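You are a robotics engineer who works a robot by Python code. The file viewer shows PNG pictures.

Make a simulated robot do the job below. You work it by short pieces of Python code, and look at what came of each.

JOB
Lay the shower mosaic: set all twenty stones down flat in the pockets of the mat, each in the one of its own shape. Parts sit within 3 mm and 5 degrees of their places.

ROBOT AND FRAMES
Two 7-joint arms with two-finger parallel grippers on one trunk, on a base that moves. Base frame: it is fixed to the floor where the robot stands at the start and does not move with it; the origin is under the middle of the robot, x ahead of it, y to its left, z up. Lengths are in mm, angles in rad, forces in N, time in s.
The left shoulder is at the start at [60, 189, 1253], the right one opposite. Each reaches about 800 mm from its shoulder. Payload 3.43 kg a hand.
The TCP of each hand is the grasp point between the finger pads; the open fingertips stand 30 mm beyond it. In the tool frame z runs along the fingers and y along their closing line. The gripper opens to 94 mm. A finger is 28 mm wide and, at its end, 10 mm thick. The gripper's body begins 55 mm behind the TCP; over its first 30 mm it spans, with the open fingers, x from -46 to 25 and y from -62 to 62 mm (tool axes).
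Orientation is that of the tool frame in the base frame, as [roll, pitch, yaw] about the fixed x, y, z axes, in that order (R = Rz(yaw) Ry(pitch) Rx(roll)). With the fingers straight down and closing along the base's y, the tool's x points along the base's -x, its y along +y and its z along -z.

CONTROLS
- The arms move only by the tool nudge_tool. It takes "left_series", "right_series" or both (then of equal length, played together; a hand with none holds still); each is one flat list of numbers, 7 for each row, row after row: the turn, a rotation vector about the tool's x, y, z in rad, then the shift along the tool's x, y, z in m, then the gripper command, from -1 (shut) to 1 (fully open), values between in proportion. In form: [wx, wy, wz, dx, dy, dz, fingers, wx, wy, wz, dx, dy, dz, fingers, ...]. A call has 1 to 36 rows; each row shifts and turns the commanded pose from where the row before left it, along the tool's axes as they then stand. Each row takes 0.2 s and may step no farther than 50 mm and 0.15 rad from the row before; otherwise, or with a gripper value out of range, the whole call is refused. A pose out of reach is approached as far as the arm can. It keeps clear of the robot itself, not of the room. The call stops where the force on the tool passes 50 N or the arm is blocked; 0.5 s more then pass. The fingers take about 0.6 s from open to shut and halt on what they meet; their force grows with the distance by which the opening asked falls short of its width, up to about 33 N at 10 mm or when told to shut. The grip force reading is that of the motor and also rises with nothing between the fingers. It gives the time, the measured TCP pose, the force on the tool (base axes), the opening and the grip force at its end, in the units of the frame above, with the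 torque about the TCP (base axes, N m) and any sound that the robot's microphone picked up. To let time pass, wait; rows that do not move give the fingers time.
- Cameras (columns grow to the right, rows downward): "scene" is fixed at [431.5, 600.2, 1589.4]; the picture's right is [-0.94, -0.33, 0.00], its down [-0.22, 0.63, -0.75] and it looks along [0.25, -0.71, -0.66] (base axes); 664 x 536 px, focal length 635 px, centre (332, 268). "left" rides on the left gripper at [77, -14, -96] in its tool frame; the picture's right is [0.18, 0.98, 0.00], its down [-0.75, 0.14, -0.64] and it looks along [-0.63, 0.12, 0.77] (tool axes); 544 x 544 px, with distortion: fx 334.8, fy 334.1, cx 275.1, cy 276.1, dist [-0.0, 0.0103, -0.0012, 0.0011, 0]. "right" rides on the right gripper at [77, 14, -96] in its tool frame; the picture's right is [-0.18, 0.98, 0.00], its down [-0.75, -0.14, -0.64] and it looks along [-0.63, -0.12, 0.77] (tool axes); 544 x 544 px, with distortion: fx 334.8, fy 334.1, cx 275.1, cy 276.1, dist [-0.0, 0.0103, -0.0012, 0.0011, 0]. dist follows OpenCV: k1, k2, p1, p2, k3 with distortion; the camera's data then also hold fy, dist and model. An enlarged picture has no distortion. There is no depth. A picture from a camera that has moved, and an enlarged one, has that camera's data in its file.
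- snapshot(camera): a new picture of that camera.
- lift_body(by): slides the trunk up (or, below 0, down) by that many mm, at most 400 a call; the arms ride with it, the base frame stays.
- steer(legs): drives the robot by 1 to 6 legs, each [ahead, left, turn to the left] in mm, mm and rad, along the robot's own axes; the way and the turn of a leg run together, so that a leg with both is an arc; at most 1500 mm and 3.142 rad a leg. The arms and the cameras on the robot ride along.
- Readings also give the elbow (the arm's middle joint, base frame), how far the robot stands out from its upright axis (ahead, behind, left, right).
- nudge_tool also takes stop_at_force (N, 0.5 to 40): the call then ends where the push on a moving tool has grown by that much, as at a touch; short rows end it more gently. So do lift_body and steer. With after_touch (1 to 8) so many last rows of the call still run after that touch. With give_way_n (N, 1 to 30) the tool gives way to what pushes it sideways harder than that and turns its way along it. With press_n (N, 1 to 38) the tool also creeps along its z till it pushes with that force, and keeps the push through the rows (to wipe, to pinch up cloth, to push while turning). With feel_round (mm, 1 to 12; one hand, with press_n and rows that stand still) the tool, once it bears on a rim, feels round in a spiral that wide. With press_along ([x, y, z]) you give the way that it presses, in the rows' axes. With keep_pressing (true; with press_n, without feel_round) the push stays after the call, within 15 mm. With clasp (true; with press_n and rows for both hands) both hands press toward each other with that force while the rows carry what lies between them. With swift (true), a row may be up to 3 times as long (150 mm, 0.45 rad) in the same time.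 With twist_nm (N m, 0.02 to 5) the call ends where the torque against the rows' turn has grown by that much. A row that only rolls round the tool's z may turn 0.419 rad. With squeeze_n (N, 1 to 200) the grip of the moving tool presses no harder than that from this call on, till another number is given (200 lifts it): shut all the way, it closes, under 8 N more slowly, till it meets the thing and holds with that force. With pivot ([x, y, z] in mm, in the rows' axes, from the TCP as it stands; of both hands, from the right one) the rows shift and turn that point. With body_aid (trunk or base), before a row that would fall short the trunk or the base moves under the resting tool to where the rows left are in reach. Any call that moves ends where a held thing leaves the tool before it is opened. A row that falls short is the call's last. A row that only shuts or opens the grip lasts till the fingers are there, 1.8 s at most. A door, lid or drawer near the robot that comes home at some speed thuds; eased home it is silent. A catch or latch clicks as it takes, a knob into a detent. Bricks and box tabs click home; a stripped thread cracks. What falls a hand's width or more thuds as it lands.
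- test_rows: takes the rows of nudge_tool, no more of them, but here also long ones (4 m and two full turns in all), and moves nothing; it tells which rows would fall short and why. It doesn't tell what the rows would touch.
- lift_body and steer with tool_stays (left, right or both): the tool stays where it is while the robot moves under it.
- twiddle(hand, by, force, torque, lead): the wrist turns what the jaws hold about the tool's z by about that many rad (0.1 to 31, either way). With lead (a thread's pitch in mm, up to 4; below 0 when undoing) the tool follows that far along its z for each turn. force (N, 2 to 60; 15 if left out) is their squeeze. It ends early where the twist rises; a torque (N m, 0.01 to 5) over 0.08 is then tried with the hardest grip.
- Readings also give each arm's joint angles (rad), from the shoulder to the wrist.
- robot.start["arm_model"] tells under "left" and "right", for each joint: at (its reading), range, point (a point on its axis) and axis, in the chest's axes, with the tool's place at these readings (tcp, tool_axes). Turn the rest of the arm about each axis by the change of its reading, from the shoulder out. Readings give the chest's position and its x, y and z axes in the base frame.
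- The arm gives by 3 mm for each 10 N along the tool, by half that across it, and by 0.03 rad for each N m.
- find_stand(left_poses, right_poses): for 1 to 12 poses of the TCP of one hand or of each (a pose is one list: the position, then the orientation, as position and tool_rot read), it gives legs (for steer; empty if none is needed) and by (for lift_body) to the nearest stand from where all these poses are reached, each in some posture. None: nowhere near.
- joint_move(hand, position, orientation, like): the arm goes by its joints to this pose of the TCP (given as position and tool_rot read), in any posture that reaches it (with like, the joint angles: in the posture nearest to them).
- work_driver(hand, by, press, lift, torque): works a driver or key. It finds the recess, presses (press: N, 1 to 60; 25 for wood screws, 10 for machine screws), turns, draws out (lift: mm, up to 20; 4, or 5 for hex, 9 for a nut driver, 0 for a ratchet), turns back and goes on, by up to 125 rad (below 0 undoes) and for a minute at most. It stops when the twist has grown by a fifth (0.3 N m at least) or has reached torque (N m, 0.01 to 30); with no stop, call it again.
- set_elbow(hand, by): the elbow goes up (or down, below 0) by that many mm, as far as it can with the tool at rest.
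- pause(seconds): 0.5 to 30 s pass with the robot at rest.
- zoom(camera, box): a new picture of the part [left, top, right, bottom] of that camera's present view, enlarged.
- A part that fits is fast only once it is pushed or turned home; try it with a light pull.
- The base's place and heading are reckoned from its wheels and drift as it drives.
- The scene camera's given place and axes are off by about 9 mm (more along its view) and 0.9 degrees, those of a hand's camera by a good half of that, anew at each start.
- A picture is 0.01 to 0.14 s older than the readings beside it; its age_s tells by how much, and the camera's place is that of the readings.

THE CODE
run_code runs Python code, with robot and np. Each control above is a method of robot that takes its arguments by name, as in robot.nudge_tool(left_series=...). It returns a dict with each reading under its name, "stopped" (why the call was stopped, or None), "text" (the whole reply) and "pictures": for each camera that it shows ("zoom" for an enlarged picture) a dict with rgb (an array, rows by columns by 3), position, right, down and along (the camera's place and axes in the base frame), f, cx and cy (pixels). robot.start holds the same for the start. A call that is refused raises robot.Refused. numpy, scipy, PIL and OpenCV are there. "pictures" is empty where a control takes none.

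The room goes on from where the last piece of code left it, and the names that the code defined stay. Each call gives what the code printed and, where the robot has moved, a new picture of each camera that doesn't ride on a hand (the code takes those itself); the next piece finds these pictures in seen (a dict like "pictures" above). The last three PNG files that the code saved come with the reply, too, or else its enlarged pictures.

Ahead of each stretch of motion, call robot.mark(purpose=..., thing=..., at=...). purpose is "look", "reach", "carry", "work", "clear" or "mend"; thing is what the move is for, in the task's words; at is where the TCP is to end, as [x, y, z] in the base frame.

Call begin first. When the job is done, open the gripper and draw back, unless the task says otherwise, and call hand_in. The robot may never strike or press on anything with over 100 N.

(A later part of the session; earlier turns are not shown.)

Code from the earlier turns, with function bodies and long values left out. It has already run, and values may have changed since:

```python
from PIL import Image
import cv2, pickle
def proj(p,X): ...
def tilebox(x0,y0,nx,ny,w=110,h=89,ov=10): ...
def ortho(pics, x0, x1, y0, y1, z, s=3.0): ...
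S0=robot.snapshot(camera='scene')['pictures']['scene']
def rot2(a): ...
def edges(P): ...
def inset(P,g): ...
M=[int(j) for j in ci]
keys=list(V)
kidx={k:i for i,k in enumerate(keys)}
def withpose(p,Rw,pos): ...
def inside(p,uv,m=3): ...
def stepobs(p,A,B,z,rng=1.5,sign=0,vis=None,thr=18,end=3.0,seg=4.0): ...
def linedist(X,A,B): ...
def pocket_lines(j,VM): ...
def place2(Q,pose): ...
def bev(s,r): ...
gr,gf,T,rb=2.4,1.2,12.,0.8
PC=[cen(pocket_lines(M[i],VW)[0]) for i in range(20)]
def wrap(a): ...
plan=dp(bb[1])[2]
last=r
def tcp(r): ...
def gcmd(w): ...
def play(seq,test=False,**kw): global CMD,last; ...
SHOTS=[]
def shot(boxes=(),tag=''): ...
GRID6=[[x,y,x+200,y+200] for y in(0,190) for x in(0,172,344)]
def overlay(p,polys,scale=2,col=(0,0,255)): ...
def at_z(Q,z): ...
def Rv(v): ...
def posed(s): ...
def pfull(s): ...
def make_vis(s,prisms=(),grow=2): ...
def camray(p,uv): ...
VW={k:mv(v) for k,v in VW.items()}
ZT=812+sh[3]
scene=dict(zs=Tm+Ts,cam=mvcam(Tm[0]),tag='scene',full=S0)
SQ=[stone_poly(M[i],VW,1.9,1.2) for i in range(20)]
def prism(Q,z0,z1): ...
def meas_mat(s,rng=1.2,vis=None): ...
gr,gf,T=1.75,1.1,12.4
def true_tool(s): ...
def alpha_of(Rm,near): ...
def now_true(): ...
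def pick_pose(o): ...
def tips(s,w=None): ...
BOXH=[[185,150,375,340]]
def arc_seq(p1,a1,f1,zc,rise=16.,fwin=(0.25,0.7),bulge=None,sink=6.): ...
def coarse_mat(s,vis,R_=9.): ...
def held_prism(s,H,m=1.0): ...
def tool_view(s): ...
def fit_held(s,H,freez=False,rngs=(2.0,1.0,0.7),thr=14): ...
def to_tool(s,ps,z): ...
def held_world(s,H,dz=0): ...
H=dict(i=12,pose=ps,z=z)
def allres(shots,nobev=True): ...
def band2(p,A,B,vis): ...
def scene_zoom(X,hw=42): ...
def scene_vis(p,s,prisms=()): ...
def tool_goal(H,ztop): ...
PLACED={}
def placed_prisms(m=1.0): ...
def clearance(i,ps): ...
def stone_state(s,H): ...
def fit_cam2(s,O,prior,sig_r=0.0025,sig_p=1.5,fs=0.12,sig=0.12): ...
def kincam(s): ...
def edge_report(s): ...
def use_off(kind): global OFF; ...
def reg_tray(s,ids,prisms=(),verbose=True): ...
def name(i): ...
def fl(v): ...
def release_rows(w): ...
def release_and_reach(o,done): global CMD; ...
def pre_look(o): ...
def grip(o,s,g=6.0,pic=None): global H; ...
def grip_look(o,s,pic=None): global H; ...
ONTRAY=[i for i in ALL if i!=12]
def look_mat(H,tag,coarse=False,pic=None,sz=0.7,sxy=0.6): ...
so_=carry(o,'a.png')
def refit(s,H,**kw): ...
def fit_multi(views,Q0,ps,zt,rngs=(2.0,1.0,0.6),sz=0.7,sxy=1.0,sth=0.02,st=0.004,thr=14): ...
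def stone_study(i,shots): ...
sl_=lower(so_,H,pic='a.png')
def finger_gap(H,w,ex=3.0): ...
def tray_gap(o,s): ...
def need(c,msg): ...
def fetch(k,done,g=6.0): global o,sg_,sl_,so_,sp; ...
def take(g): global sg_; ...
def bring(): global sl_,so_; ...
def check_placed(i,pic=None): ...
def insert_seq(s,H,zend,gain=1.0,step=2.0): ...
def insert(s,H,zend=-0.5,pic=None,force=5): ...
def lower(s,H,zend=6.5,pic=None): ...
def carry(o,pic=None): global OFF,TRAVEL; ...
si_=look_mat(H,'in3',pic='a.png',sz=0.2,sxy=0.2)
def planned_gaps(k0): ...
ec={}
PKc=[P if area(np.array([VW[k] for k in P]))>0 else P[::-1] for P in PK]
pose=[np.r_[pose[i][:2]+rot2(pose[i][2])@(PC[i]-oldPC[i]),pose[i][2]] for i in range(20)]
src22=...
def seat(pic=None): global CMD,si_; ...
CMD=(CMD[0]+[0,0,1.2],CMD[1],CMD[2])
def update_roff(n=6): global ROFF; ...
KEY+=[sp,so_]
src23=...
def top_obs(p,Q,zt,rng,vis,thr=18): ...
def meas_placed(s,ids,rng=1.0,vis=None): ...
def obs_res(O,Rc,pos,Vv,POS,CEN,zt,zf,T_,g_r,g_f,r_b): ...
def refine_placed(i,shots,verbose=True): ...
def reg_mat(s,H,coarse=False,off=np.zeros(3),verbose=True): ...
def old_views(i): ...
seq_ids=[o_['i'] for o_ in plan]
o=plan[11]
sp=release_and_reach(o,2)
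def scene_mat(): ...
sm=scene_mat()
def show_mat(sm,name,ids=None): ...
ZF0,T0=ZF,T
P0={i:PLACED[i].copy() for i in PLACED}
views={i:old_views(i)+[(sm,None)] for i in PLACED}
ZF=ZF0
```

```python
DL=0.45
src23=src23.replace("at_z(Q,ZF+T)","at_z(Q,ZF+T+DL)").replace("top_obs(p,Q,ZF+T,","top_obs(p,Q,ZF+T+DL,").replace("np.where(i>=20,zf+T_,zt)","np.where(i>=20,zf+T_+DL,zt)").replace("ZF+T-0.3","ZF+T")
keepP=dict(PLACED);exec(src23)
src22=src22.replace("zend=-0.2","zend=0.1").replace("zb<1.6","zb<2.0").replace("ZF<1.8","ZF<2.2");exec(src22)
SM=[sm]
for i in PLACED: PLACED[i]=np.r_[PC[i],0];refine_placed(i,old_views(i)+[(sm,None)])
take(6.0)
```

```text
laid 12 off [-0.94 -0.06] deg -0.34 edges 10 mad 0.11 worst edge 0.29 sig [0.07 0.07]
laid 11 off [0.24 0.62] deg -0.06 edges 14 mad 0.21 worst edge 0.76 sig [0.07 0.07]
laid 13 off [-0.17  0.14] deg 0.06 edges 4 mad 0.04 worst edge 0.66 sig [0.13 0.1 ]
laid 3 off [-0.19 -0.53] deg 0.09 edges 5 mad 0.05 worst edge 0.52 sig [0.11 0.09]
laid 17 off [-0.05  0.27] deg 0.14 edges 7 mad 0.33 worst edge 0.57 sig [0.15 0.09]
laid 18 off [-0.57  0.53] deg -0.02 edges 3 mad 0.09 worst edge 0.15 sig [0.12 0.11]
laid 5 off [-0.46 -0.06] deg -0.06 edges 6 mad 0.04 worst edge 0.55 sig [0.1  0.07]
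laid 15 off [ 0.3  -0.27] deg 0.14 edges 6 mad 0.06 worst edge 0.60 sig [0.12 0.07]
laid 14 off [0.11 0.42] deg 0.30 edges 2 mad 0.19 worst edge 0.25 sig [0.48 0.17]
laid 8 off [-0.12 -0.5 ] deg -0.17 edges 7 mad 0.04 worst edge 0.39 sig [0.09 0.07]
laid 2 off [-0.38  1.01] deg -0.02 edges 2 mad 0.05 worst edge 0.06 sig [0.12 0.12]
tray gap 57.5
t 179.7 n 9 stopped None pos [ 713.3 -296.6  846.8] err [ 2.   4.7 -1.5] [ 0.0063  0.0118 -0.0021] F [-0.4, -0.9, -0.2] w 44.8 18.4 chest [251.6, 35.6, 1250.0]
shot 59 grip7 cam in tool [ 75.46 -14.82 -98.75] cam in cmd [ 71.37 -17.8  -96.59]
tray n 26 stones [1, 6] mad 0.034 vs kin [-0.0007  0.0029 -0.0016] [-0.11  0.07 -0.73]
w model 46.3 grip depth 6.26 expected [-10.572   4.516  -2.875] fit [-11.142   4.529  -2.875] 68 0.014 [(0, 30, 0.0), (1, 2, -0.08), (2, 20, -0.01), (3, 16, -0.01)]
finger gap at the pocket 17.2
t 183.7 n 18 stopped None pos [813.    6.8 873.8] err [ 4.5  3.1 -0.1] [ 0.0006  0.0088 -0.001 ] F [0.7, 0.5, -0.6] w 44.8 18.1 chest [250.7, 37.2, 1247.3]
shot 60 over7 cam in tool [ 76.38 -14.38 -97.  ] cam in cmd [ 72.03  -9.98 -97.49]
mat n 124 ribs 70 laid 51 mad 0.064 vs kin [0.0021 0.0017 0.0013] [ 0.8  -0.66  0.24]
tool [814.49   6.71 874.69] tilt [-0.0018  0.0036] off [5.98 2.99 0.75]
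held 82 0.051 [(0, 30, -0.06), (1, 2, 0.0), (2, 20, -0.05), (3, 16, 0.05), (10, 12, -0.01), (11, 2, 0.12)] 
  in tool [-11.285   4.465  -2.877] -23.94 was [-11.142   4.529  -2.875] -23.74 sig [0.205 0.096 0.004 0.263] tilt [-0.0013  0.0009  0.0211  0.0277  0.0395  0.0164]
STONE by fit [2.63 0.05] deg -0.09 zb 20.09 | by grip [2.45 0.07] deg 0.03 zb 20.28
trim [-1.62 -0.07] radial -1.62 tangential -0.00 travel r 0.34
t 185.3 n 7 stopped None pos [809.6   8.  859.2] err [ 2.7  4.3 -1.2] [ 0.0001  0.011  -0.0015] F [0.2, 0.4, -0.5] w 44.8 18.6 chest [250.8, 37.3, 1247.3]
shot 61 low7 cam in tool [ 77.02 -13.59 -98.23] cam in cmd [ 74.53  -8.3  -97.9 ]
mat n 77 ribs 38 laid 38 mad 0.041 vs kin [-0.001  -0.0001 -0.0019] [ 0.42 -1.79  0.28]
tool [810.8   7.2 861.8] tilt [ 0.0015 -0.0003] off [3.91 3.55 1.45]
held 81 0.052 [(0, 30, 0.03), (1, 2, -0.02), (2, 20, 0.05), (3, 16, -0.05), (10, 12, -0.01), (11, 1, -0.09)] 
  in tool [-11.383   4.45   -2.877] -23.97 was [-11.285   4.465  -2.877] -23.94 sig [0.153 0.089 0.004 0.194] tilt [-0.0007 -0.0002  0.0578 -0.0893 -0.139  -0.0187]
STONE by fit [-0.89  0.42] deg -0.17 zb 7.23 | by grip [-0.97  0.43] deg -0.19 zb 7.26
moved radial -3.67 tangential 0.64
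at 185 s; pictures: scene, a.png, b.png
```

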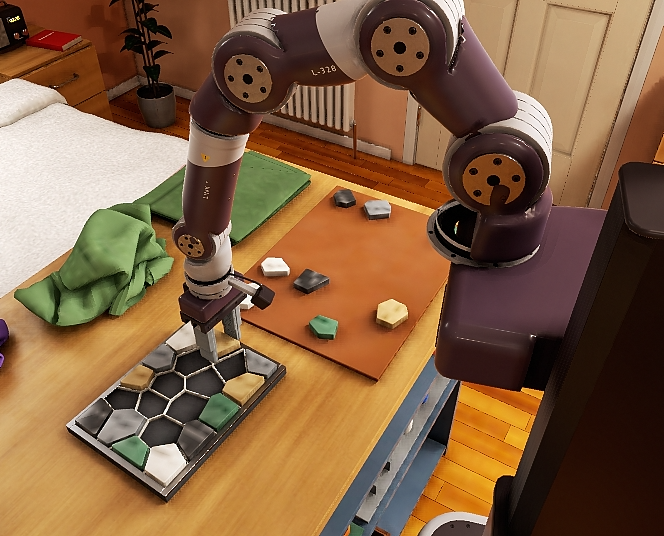

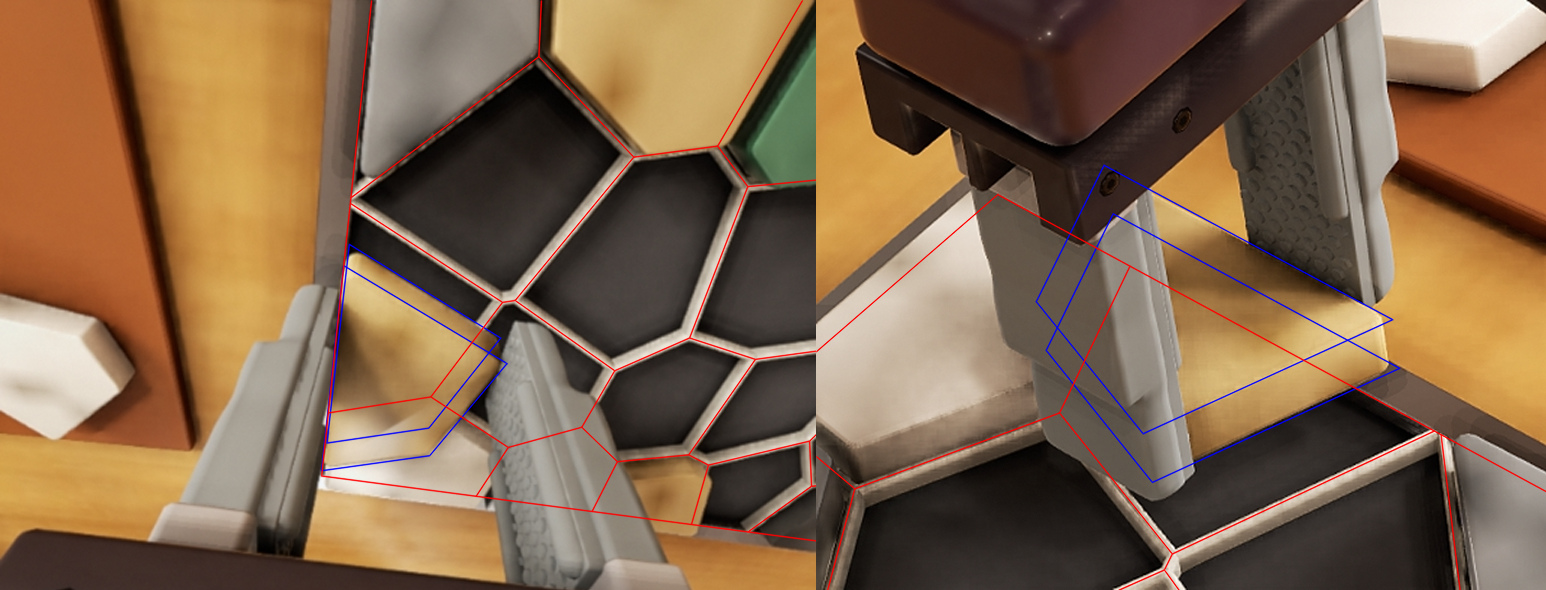

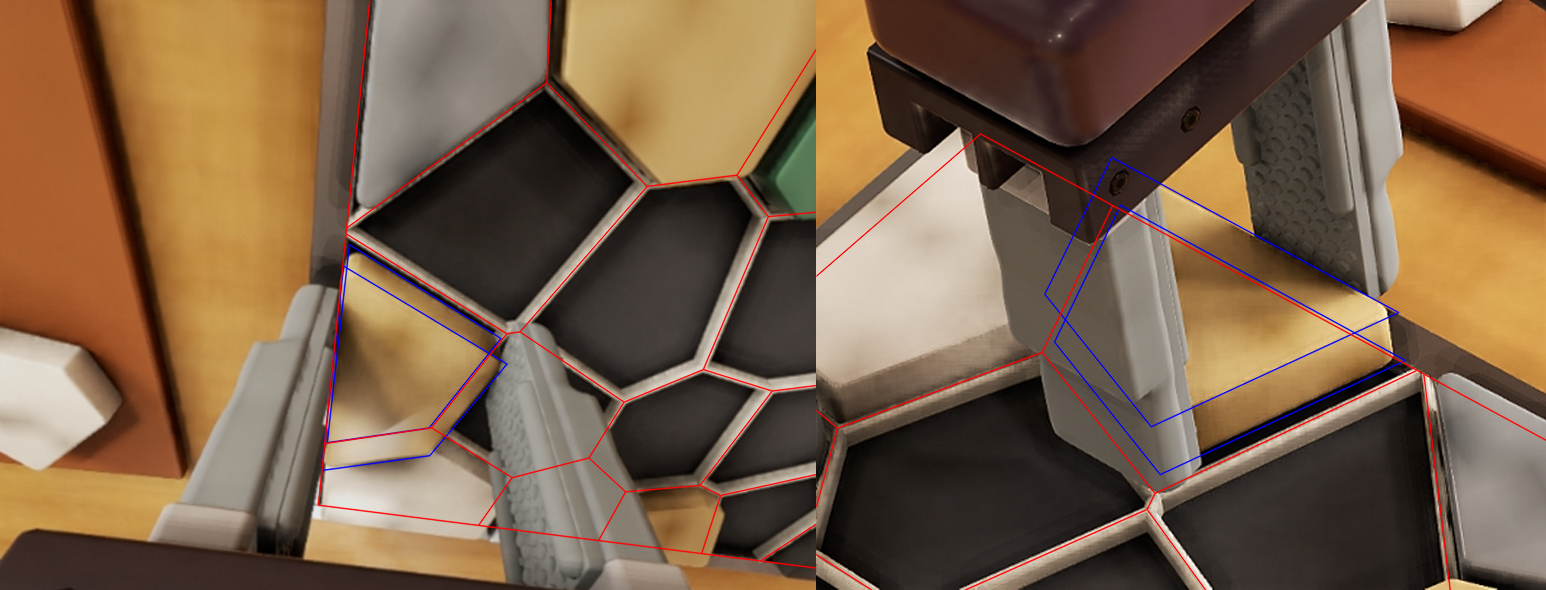

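```python
src24='''
def descend(o,s,g):
    xy,al,w=pick_pose(o);p,Rm=true_tool(s);d=np.r_[xy,ZT+30-g]-p;Rz=Rv([0,0,wrap(al-alpha_of(Rm,al))])
    seq=[(CMD[0]+d*[a,a,b],Rz@CMD[1],CMD[2]) for a,b in((0.7,0.15),(1,0.5),(1,0.82),(1,0.96),(1,1),(1,1))]
    r=play(seq);need(not r['stopped'],'descend')
    s2=shot(GRID6+BOXH,'at%d'%o['i']);reg_tray(s2,ONTRAY);p,Rm=true_tool(s2);gd=ZT+30-p[2]
    print('depth %.2f (readings %.2f) to go'%(gd,ZT+30-(tcp(last)[0][2]+1.85)),(xy-p[:2]).round(2),'tilt',Rm[:2,2].round(4));s2['g']=gd
    return s2
def close(o,s,dz=0.,pic=None):
    xy,al,w=pick_pose(o);q=CMD[0]-[0,0,dz];f1=gcmd(w-7.5)
    r=play([(q,CMD[1],f) for f in(gcmd(w+1),f1,f1,f1)]);need(not r['stopped'],'close')
    ONTRAY.remove(o['i']);return grip_look(o,s,pic)
def after_reach(done):
    global sm
    sm=scene_mat();SM.append(sm);PLACED[done]=np.r_[PC[done],0];refine_placed(done,[(sm,None)]);show_mat(sm,'c.png')
'''
exec(src24)
seat();update_roff(6)
o=plan[12];sp=release_and_reach(o,7);need(sp is not None,'reach');after_reach(7)
need(np.linalg.norm(pick_pose(o)[0]-true_tool(sp)[0][:2])<7 and len(sp['O'])>30,'pre')
sa=descend(o,sp,4.2)
Image.fromarray(overlay(posed(sa)[-1],[at_z(place2(SQ[19],pose[19]),ZT)],1)).save('a.png')
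```

```text
from [-0.97  0.43] deg -0.19 zb 7.26
t 186.9 n 7 stopped None pos [810.7   6.9 851.7] err [ 3.1  3.6 -1.5] [-0.0004  0.0091 -0.0038] F [-0.2, 0.4, 2.1] w 44.8 18.3 chest [250.5, 37.2, 1247.4]
shot 62 in7 cam in tool [ 75.61 -13.88 -97.48] cam in cmd [ 72.72  -9.06 -96.64]
mat n 67 ribs 31 laid 34 mad 0.047 vs kin [ 0.0017 -0.0017 -0.0018] [-0.49  0.11  1.46]
tool [812.18   7.31 854.67] tilt [ 0.0025 -0.0008] off [4.63 3.98 1.47]
held 79 0.048 [(0, 30, 0.03), (1, 2, -0.06), (2, 20, 0.06), (3, 16, -0.05), (10, 10, -0.03), (11, 1, -0.0)] 
  in tool [-11.394   4.476  -2.878] -23.8 was [-11.285   4.465  -2.877] -23.94 sig [0.118 0.084 0.004 0.145] tilt [ 0.0009 -0.0019  0.0774 -0.0639 -0.1362  0.0979]
STONE by fit [0.51 0.48] deg -0.24 zb 0.27 | by grip [0.44 0.51] deg -0.20 zb 0.14
ROFF [ 0.0014  0.0098 -0.0021]
t 187.9 n 3 stopped None pos [810.9   8.5 851.5] err [ 3.3  5.2 -1.7] [ 0.0001  0.011  -0.0038] F [0.1, -0.5, 0.3] w 51.2 0.1 chest [250.7, 37.2, 1247.3]
t 192.3 n 17 stopped None pos [ 521.9 -420.7  865.5] err [ 2.5  3.6 -1.2] [ 0.005   0.0108 -0.0012] F [-0.4, -0.8, -0.7] w 64.2 0.1 chest [250.6, 35.3, 1248.2]
shot 63 pre19 cam in tool [ 76.26 -13.61 -98.77] cam in cmd [ 72.7  -10.49 -98.33]
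tray n 105 stones [9, 19] mad 0.055 vs kin [0.0011 0.0017 0.0006] [0.14 0.54 0.3 ]
tool [ 522.9 -418.9  868.4] to go [-1.34 -1.37] deg -0.02 tilt [-0.0022  0.0026] | own fit [-0.05   0.039 -0.002] [(0, 23, -0.05), (2, 24, -0.11), (3, 22, -0.05), (4, 14, -0.09), (5, 11, -0.1)]
laid 7 off [0.04 0.83] deg -0.05 edges 2 mad 0.06 worst edge 0.05 sig [0.15 0.14]
t 193.7 n 6 stopped None pos [ 520.6 -421.3  848.8] err [ 2.5  4.3 -0.3] [ 0.005   0.0108 -0.001 ] F [1.1, 0.1, -0.3] w 64.2 0.1 chest [250.6, 35.3, 1248.2]
shot 64 at19 cam in tool [ 75.58 -15.12 -98.58] cam in cmd [ 71.96 -11.26 -99.04]
tray n 102 stones [19] mad 0.075 vs kin [0.0011 0.0001 0.0009] [-0.33  1.23  0.68]
depth 3.02 (readings 4.33) to go [-0.37  0.07] tilt [-0.0011  0.0028]
at 194 s; pictures: scene, c.png, a.png
```

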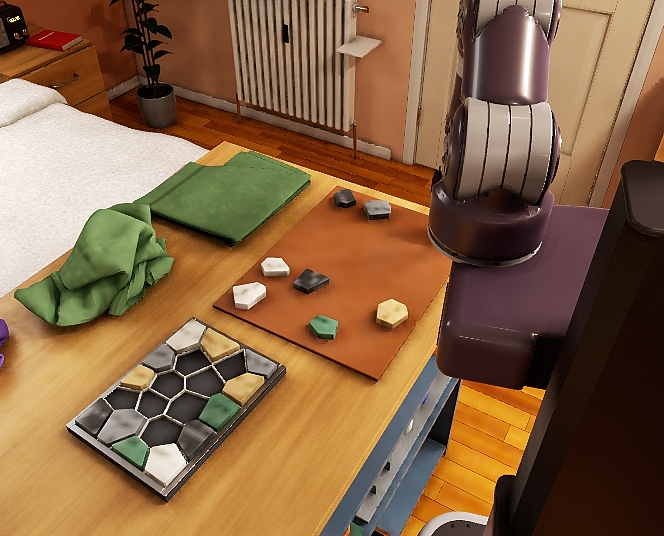

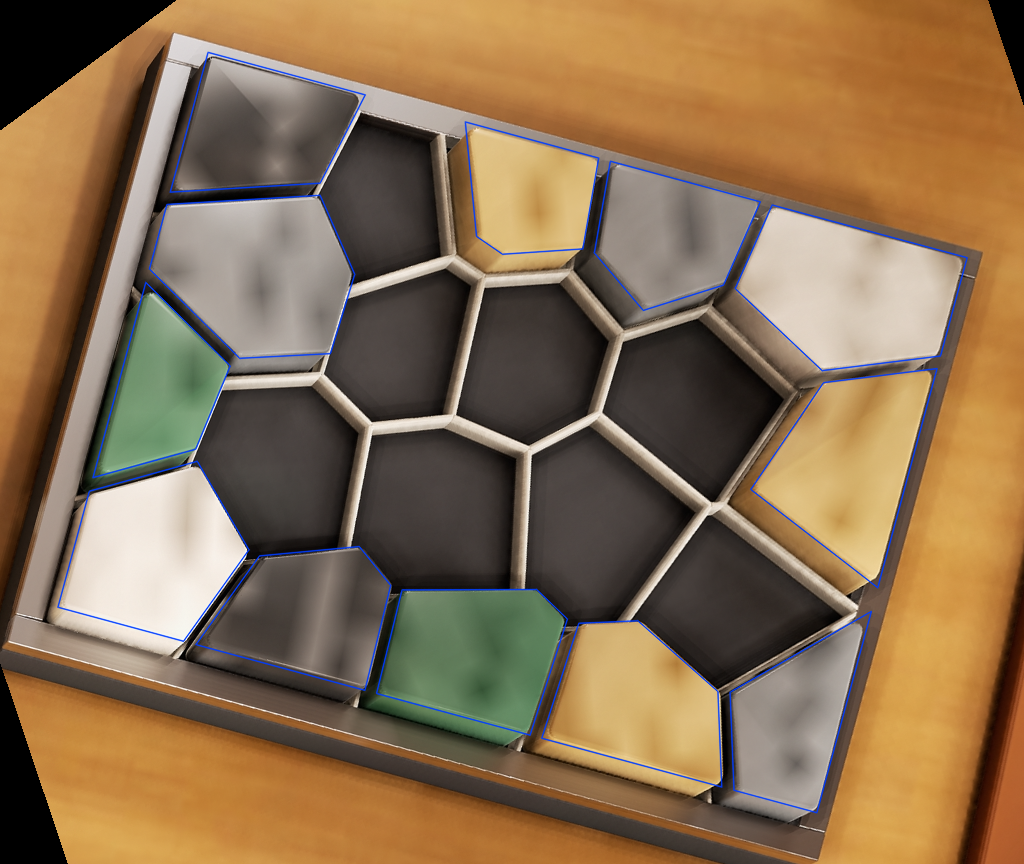

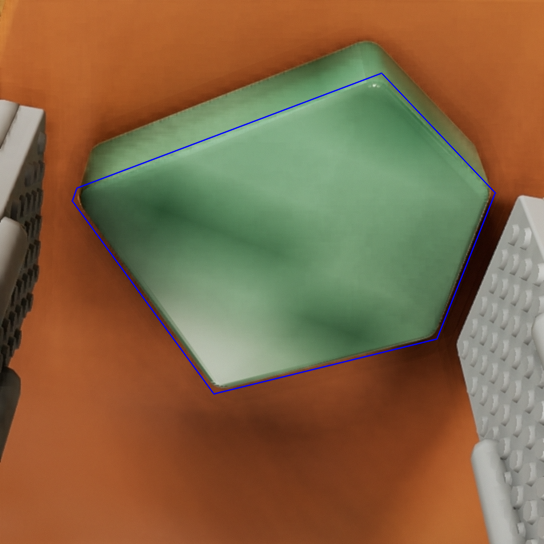

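```python
sg_=close(o,sa,0.8)
need(abs(last['left_gripper_width']-pick_pose(o)[2])<3 and last['left_finger_force']>10 and 30+H['z']>3.0,'grip')
H['z']=0.5*H['z']+0.5*(-30+4.4);H['pose']=fit_held(sg_,H)['pose'];print(H)
bring()
```

```text
t 195.1 n 4 stopped None pos [ 520.8 -421.6  849.9] err [2.7 4.  1.6] [ 0.005   0.0108 -0.001 ] F [0.4, 0.2, 0.0] w 55.9 18.7 chest [250.6, 35.3, 1248.2]
shot 65 grip19 cam in tool [ 75.27 -14.73 -97.58] cam in cmd [ 71.45 -11.17 -99.93]
few edges 0
w model 57.3 grip depth 3.58 expected [ 1.144 -4.636 -1.875] fit [ 0.761 -2.826 -1.879] 81 0.1 [(0, 26, 0.05), (2, 22, -0.57), (3, 22, 0.05), (5, 11, -0.15)]
{'i': 19, 'pose': array([ 1.34315139, -3.3069848 , -1.87462435]), 'z': np.float64(-26.007900692939387)}
finger gap at the pocket -14.3
t 199.2 n 18 stopped None pos [843.7  41.  874.9] err [ 4.6  4.9 -1.2] [-0.0029  0.0101  0.0014] F [0.8, 0.0, -1.2] w 55.9 18.6 chest [251.7, 36.6, 1246.0]
shot 66 over19 cam in tool [ 74.9  -14.18 -97.68] cam in cmd [ 78.11  -7.38 -96.56]
mat n 134 ribs 63 laid 71 mad 0.048 vs kin [ 0.0008 -0.0005 -0.0002] [-0.5  -1.03  0.36]
tool [844.18  37.94 876.7 ] tilt [-0.0028 -0.0033] off [5.12 1.8  0.55]
held 106 0.052 [(0, 27, 0.01), (2, 22, -0.07), (3, 22, 0.06), (5, 12, -0.06), (10, 12, 0.05), (12, 5, -0.03), (15, 6, -0.03)] 
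  in tool [ 0.657 -2.778 -1.872] -26.52 was [ 1.343 -3.307 -1.875] -26.01 sig [0.147 0.206 0.004 0.363] tilt [ 0.0021 -0.0009  0.0447 -0.0415  0.2004 -0.0021]
STONE by fit [ 0.03 -2.13] deg 0.10 zb 19.54 | by grip [ 0.29 -1.36] deg -0.06 zb 20.05
trim [0.01 2.18] radial 0.25 tangential 2.16 travel r 0.66
t 200.8 n 7 stopped None pos [843.7  41.5 861.7] err [ 4.6  3.2 -2.4] [-0.0029  0.0101  0.0031] F [-0.4, 0.3, -0.3] w 55.9 18.4 chest [251.6, 36.5, 1246.0]
shot 67 low19 cam in tool [ 74.67 -14.46 -98.38] cam in cmd [ 76.27  -8.31 -96.1 ]
mat n 99 ribs 42 laid 57 mad 0.041 vs kin [0.0014 0.002  0.0004] [-0.62 -0.21 -0.64]
tool [843.78  39.01 863.13] tilt [-0.004  -0.0029] off [ 4.72  0.69 -0.98]
held 105 0.029 [(0, 27, -0.01), (2, 22, -0.05), (3, 22, 0.03), (5, 12, -0.01), (10, 12, 0.01), (12, 4, -0.01), (15, 6, -0.01)] 
  in tool [ 0.621 -2.754 -1.869] -26.53 was [ 0.657 -2.778 -1.872] -26.52 sig [0.105 0.133 0.004 0.224] tilt [ 0.0003 -0.0007  0.0769  0.0181  0.072   0.0284]
STONE by fit [-0.41 -1.09] deg 0.28 zb 5.96 | by grip [-0.45 -1.08] deg 0.13 zb 5.97
moved radial -0.27 tangential 1.11
at 201 s; pictures: scene, a.png, b.png
```

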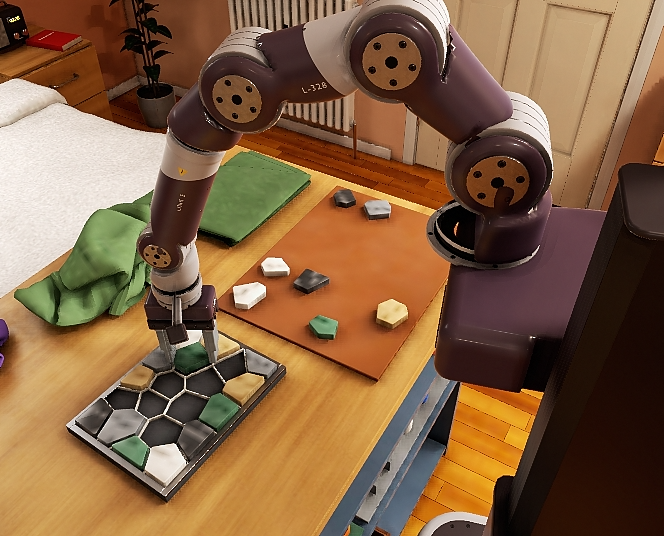

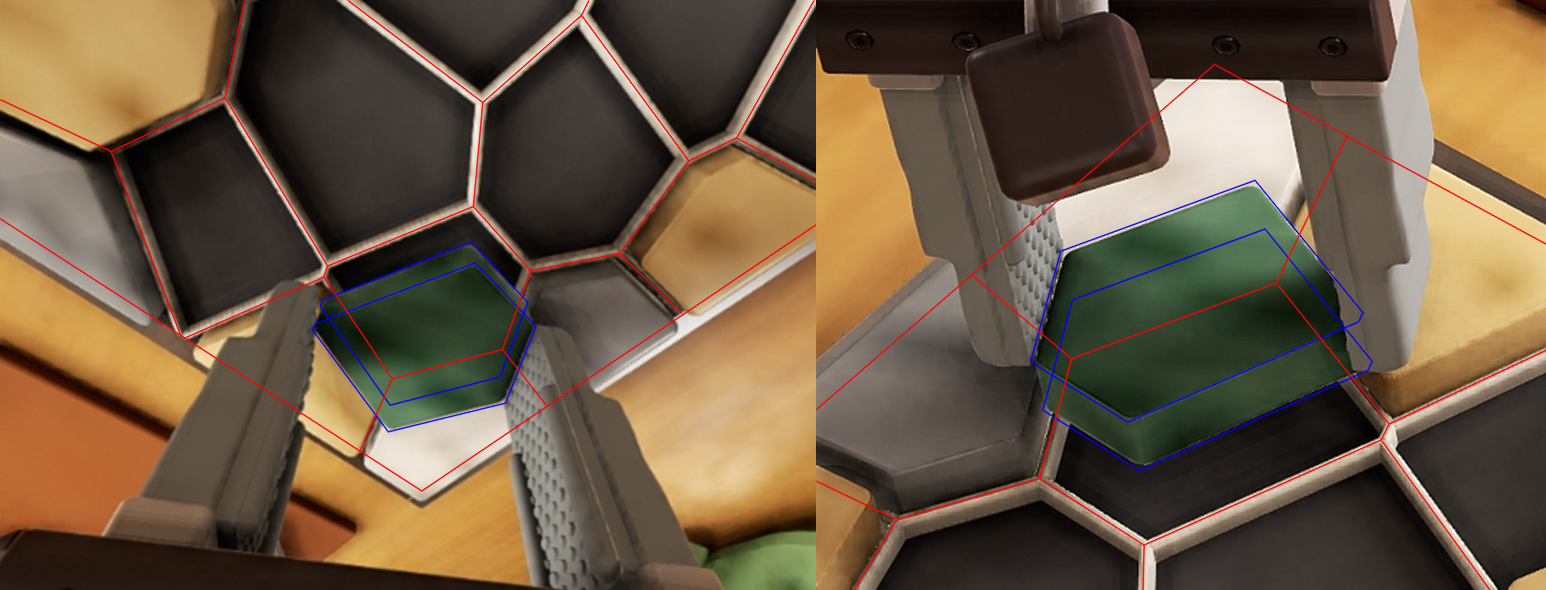

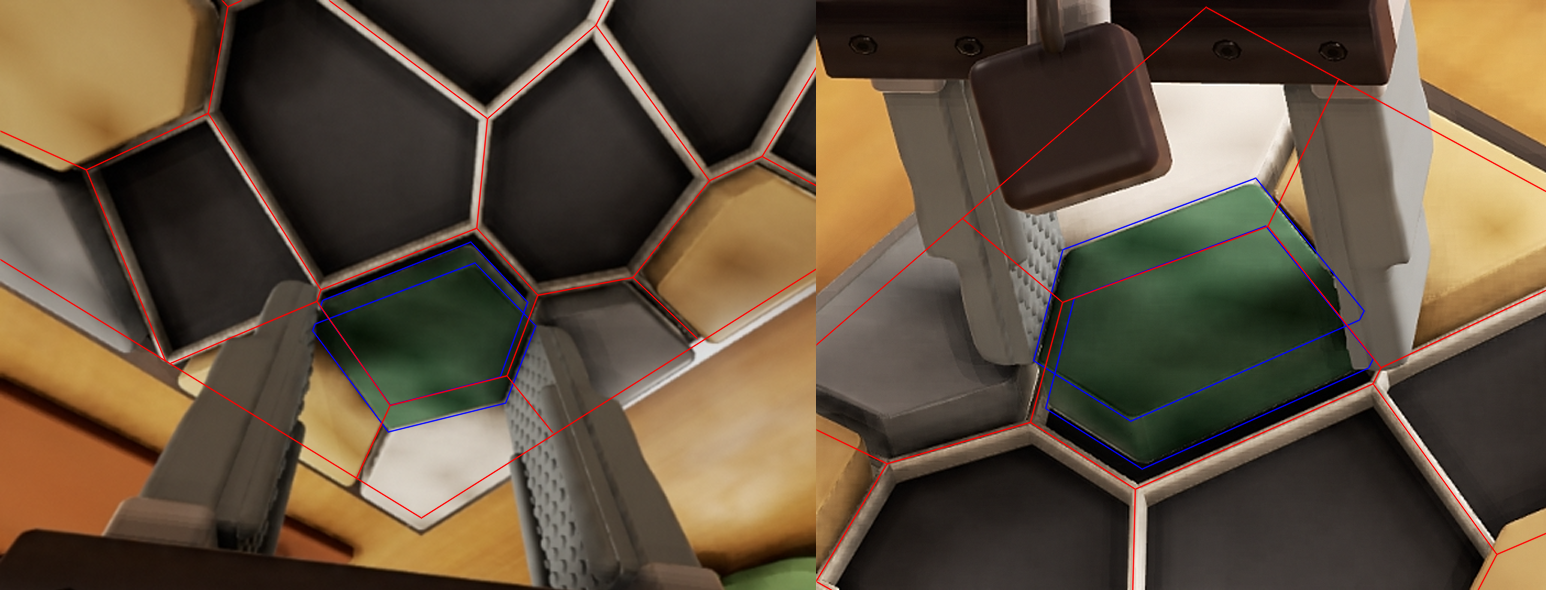

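```python
src25='''
def tip_gap(s): return true_tool(s)[0][2]-30-(ZF+T+DL)
def settle(s,H,gap=0.2,gain=0.85,pic=None):
    global CMD
    d,th,zb=stone_state(s,H);c,_=held_world(s,H);p,Rm=true_tool(s);off0=p-CMD[0]
    if np.linalg.norm(d)<0.3 and abs(th)<0.006: gain=0
    Rz=Rv([0,0,-th*gain]);dp=(Rz@(p-c)+c-p)-np.r_[d*gain,0];dz=np.array([0,0,-max(0,tip_gap(s)-gap)]);Rq=Rz@CMD[1]
    print('trim',dp[:2].round(2),'down %.2f'%-dz[2])
    r=play([(CMD[0]+dp*a+dz*b,Rq,CMD[2]) for a,b in((0.7,0.1),(1,0.3),(1,0.7),(1,1),(1,1))],stop_at_force=3.5)
    s2=look_mat(H,'in%d'%H['i'],pic=pic,sz=0.2,sxy=0.2);print('tip gap %.2f'%tip_gap(s2))
    if r['stopped']: CMD=(np.r_[CMD[0][:2],true_tool(s2)[0][2]-off0[2]],CMD[1],CMD[2])
    return s2
'''
exec(src25)
H.update(sl_['H']);si_=settle(sl_,H,pic='a.png')
```

```text
trim [0.39 0.97] down 1.85
t 202.3 n 5 stopped None pos [843.2  42.3 860.7] err [ 3.8  3.  -1.5] [-0.0025  0.0123 -0.0018] F [-0.7, 0.6, -0.7] w 55.9 18.0 chest [251.6, 36.5, 1246.0]
shot 68 in19 cam in tool [ 76.12 -13.31 -96.28] cam in cmd [ 77.81  -7.51 -94.95]
mat n 92 ribs 41 laid 51 mad 0.046 vs kin [0.0015 0.0019 0.0001] [-1.17 -0.9   1.69]
tool [843.63  40.78 862.47] tilt [-0.0039 -0.0031] off [4.18 1.49 0.22]
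held 83 0.102 [(0, 27, 0.59), (2, 22, 0.0), (5, 14, 0.18), (10, 12, -0.03), (12, 4, 0.04), (15, 4, -0.01)] 
  in tool [ 0.886 -2.811 -1.87 ] -26.53 was [ 0.621 -2.754 -1.869] -26.53 sig [0.131 0.113 0.005 0.164] tilt [-0.0003  0.0005  0.2778 -0.0018  0.0483  0.2699]
STONE by fit [-0.57  0.92] deg -0.28 zb 5.31 | by grip [-0.6   0.61] deg -0.23 zb 5.30
tip gap 1.40
at 202 s; pictures: scene, a.png
```

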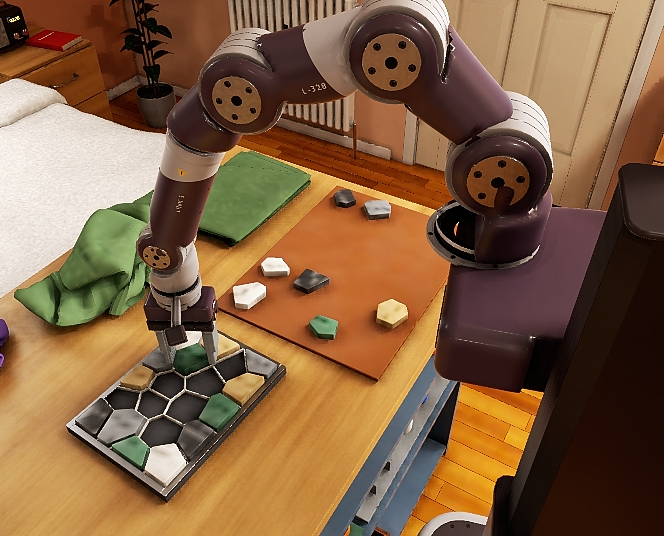

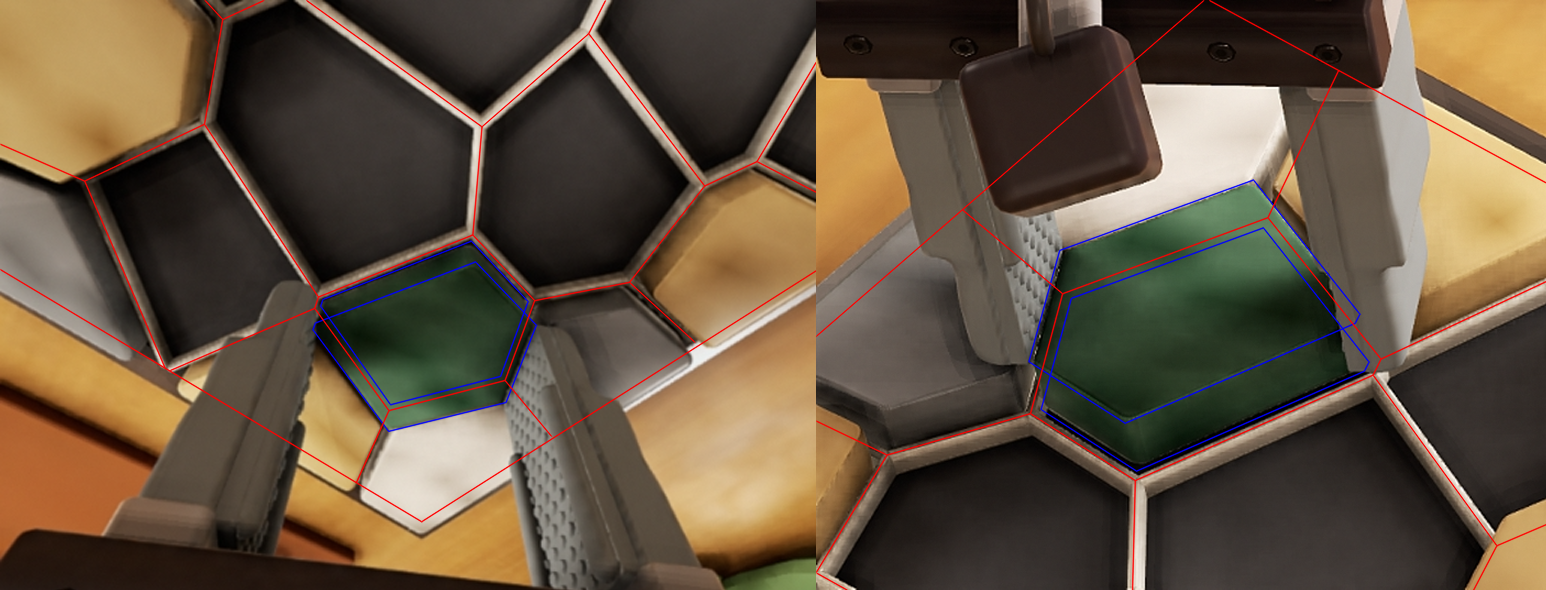

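```python
si_=settle(si_,H,gap=-0.1,gain=0.65,pic='a.png')
```

```text
trim [ 0.4 -0.4] down 1.50
t 203.5 n 5 stopped None pos [843.1  41.6 857.5] err [ 3.3  2.7 -3.3] [-0.0006  0.0129 -0.0044] F [0.1, 0.0, -0.7] w 55.9 18.6 chest [251.6, 36.5, 1246.0]
shot 69 in19 cam in tool [ 76.54 -14.08 -99.53] cam in cmd [ 77.92  -8.62 -96.66]
mat n 92 ribs 39 laid 53 mad 0.045 vs kin [ 0.0035  0.0021 -0.0012] [ 0.61 -0.37 -0.38]
tool [844.53  40.63 860.58] tilt [-0.0039 -0.0027] off [ 4.69  1.75 -0.17]
held 87 0.311 [(0, 12, 0.42), (2, 22, -0.04), (3, 22, 0.52), (5, 9, -0.06), (10, 12, 0.28), (12, 4, -0.01), (15, 6, -0.19)] 
  in tool [ 0.881 -2.56  -1.882] -26.74 was [ 0.621 -2.754 -1.869] -26.53 sig [0.121 0.111 0.006 0.166] tilt [ 1.800e-03 -1.000e-04  1.827e-01  8.510e-02  2.788e-01 -1.258e-01]
STONE by fit [0.09 0.71] deg -0.92 zb 3.21 | by grip [0.3  0.48] deg -0.21 zb 3.41
tip gap -0.49
at 204 s; pictures: scene, a.png
```

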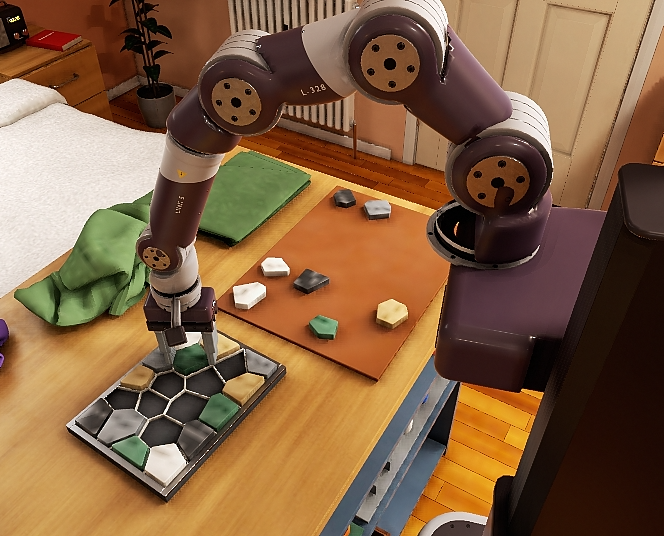

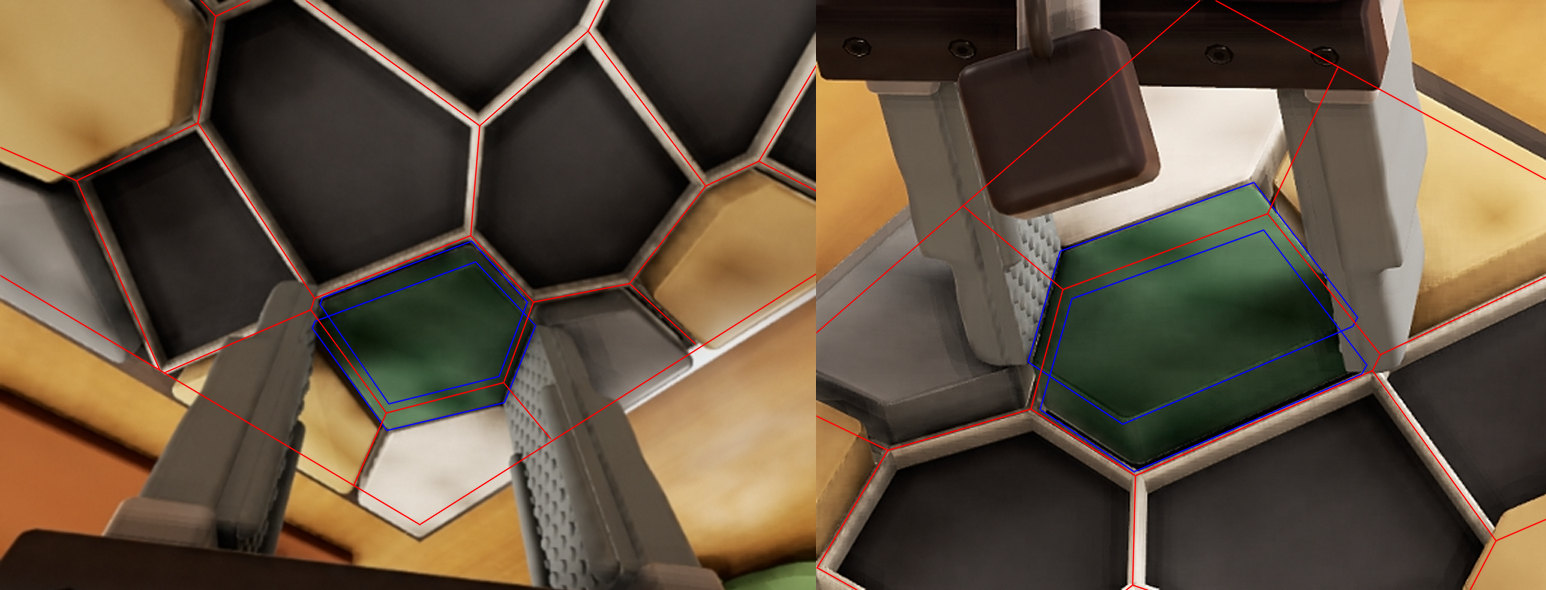

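```python
src26='''
def let_go(i,pic='a.png'):
    use_off('mat');robot.mark(purpose='clear',thing=name(i),at=fl(now_true()[0]))
    r=play(release_rows(last['left_gripper_width']));need(not r['stopped'],'release')
    s=shot(GRID6+BOXH,'out%d'%i);Hd=dict(H);Hd['z']=H['z']-2
    reg_mat(s,Hd);s['laid']=[]
    z_=withpose(scene_zoom(np.r_[PC[i],ZF+T]),*scene['cam']);ts=dict(zs=[z_],cam=scene['cam'])
    PLACED[i]=np.r_[PC[i],0];refine_placed(i,[(s,make_vis(s)),(ts,scene_vis(z_,s))])
    Q=place2(SQ[i],np.r_[PC[i],0]);L_=[at_z(Q,ZF+T+DL)]
    a=overlay(posed(s)[-1],L_,1.0);b=overlay(z_,L_,1.0);im=np.zeros((544,544+664,3),np.uint8);im[:,:544]=a;im[:536,544:]=b;Image.fromarray(im).save(pic)
    return s
'''
exec(src26)
sr=let_go(19)
```

```text
t 204.5 n 3 stopped None pos [843.5  41.4 857.5] err [ 3.7  2.5 -3.3] [-0.0006  0.0129 -0.0044] F [-1.0, 0.7, 0.3] w 62.0 0.1 chest [251.5, 36.5, 1246.0]
shot 70 out19 cam in tool [ 76.42 -14.02 -99.53] cam in cmd [ 77.49  -8.23 -96.66]
mat n 97 ribs 39 laid 58 mad 0.044 vs kin [ 0.0037  0.0019 -0.0011] [ 0.58 -0.71 -0.57]
laid 19 off [0.39 0.36] deg 0.06 edges 4 mad 0.11 worst edge 0.18 sig [0.1  0.11]
at 205 s; pictures: scene, a.png
```

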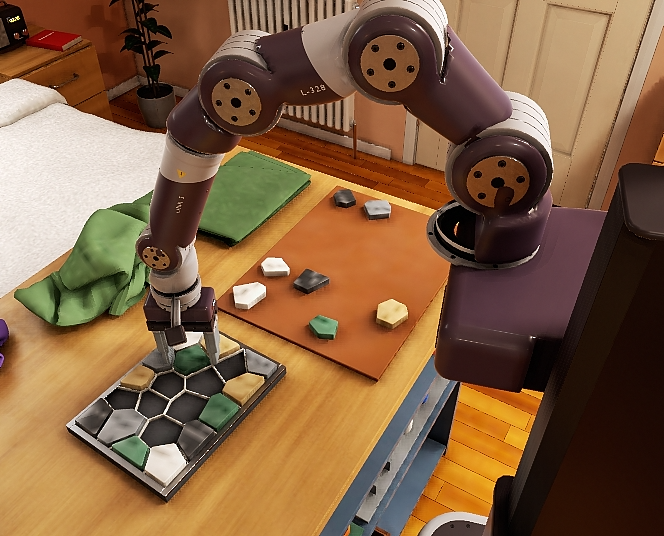

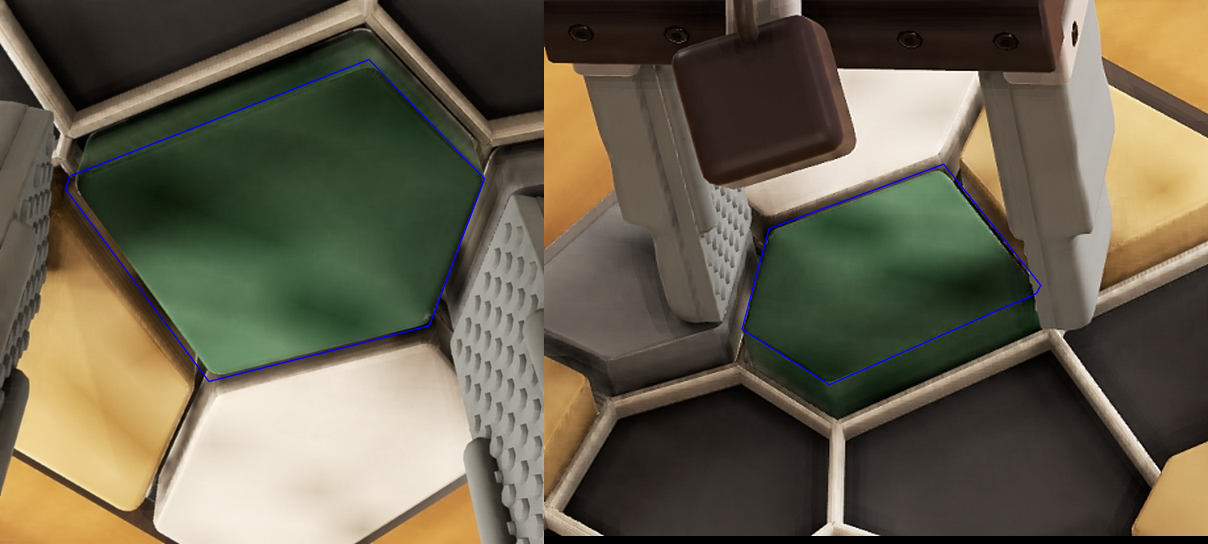

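```python
src27='''
def fetch_shallow(k,done):
    global o,sp,sa,sg_
    o=plan[k];print('=== stone',o['i'],'-> pocket',M[o['i']],'shallow');update_roff(8)
    sp=release_and_reach(o,None);need(sp is not None,'reach');after_reach(done)
    tg=tray_gap(o,sp);print('tray gap %.1f'%tg)
    need(np.linalg.norm(pick_pose(o)[0]-true_tool(sp)[0][:2])<7 and len(sp['O'])>30 and tg>1.5,'pre')
    sa=descend(o,sp,4.2);gr_=ZT+30-(tcp(last)[0][2]+1.85);g=0.65*sa['g']+0.35*gr_;print('depth estimate %.2f'%g)
    need(2.4<g<6.0,'depth')
    sg_=close(o,sa,0. if 3.5<g<4.7 else (4.1-g)*1.3)
    need(abs(last['left_gripper_width']-pick_pose(o)[2])<3 and last['left_finger_force']>10,'grip')
    g2=0.5*(30+H['z'])+0.5*(g if 3.5<g<4.7 else 0.5*(g+4.1));need(g2>2.8,'depth held');H['z']=-30+g2;H['pose']=fit_held(sg_,H)['pose'];print(H)
    bring()
'''
exec(src27)
KEY+=[so_]
fetch_shallow(13,19)
```

```text
=== stone 16 -> pocket 11 shallow
ROFF [ 0.0008  0.0128 -0.002 ]
t 207.3 n 13 stopped None pos [ 574.2 -168.5  867. ] err [5.1 3.1 0.5] [ 0.0015  0.0093 -0.001 ] F [-0.4, -0.5, -0.5] w 60.9 0.1 chest [250.8, 36.4, 1252.2]
shot 71 pre16 cam in tool [ 76.11 -14.63 -97.95] cam in cmd [ 77.87  -8.1  -98.8 ]
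tray n 138 stones [1, 6, 10, 16] mad 0.042 vs kin [ 0.0007 -0.0019  0.0008] [-0.65  0.57  0.52]
tool [ 574.1 -169.3  869.6] to go [-2.14  2.42] deg 0.10 tilt [ 0.0048 -0.0022] | own fit [ 0.021 -0.007  0.   ] [(0, 19, 0.05), (1, 12, 0.01), (2, 17, 0.01), (3, 10, 0.02), (4, 16, 0.02), (5, 16, -0.01)]
laid 19 off [-0.05 -0.07] deg -0.02 edges 3 mad 0.12 worst edge 0.81 sig [0.11 0.17]
tray gap 47.8
t 208.5 n 6 stopped None pos [ 569.8 -165.7  848.3] err [2.8 3.5 0.7] [ 0.0011  0.0112 -0.0048] F [0.1, -1.7, -0.2] w 60.9 0.1 chest [250.5, 36.1, 1252.2]
shot 72 at16 cam in tool [ 76.65 -14.25 -97.02] cam in cmd [ 79.28  -9.38 -98.08]
tray n 94 stones [6, 10, 16] mad 0.004 vs kin [-0.0012 -0.0019 -0.0005] [ 0.68 -0.66 -0.16]
depth 5.61 (readings 4.83) to go [0.61 0.28] tilt [ 0.0035 -0.0029]
depth estimate 5.34
t 209.6 n 4 stopped None pos [ 569.3 -165.9  848.5] err [ 2.3  3.3 -0.7] [ 0.0011  0.0112 -0.0048] F [0.3, -0.5, 0.0] w 52.2 21.0 chest [250.6, 36.1, 1252.2]
shot 73 grip16 cam in tool [ 75.57 -14.46 -97.52] cam in cmd [ 78.1  -10.14 -97.18]
tray n 15 stones [6, 10] mad 0.040 vs kin [ 0.0003 -0.0015 -0.0001] [1.12 0.02 0.79]
w model 53.3 grip depth 4.11 expected [ 0.699 -3.212  2.618] fit [-0.552 -1.361  2.622] 74 0.105 [(1, 18, 0.59), (2, 20, 0.05), (3, 4, -0.04), (4, 16, 0.06), (5, 16, 0.4)]
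{'i': 16, 'pose': array([-0.31832375, -1.42155313,  2.62038882]), 'z': np.float64(-25.5870523895123)}
finger gap at the pocket -10.5
t 213.4 n 18 stopped None pos [825.4 172.4 874.3] err [ 4.5  3.9 -1.5] [-0.0021  0.0146 -0.0036] F [-0.4, -0.1, -1.0] w 52.2 20.9 chest [253.3, 37.4, 1249.2]
shot 74 over16 cam in tool [ 76.5  -13.95 -97.35] cam in cmd [ 69.4  -13.1  -96.76]
mat n 138 ribs 44 laid 93 mad 0.079 vs kin [-0.0019  0.0026  0.0022] [ 0.8  -0.27  0.11]
tool [826.51 172.9  875.5 ] tilt [-0.0009 -0.0073] off [ 5.61  4.35 -0.3 ]
held 89 0.006 [(1, 18, 0.01), (2, 22, -0.04), (3, 3, 0.05), (4, 16, 0.0), (5, 16, 0.0), (11, 9, 0.03), (12, 5, -0.01)] 
  in tool [ 0.152 -1.561  2.619] -25.2 was [-0.318 -1.422  2.62 ] -25.59 sig [0.12  0.102 0.004 0.205] tilt [-1.000e-04 -2.000e-04  1.148e-01  5.070e-02  1.193e-01  3.580e-02]
STONE by fit [0.19 1.64] deg -0.31 zb 19.67 | by grip [0.66 1.66] deg -0.20 zb 19.28
trim [-0.07 -0.62] radial -0.33 tangential -0.53 travel r 0.71
t 215.0 n 7 stopped None pos [825.3 172.9 860.1] err [ 4.5  5.  -3.5] [-0.0044  0.0144 -0.    ] F [-0.5, 0.3, -1.3] w 52.2 21.0 chest [253.2, 37.5, 1249.2]
shot 75 low16 cam in tool [ 75.82 -16.08 -99.24] cam in cmd [ 68.02 -14.35 -96.71]
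mat n 85 ribs 29 laid 56 mad 0.037 vs kin [-0.0011 -0.0002 -0.0003] [-1.13 -0.2   0.1 ]
tool [826.11 172.04 863.2 ] tilt [-0.0014 -0.0082] off [ 5.28  4.12 -0.42]
held 81 0.03 [(1, 18, 0.03), (2, 22, -0.06), (3, 4, 0.04), (4, 16, -0.0), (5, 16, 0.0), (12, 5, -0.02)] 
  in tool [ 0.201 -1.549  2.618] -25.13 was [ 0.152 -1.561  2.619] -25.2 sig [0.101 0.091 0.004 0.173] tilt [-1.000e-04 -5.000e-04  1.203e-01  4.600e-03  2.400e-03  1.270e-02]
STONE by fit [-0.27  0.73] deg 0.13 zb 7.44 | by grip [-0.25  0.65] deg 0.14 zb 7.37
moved radial -0.73 tangential -0.60
at 215 s; pictures: scene, c.png, a.png, b.png
```

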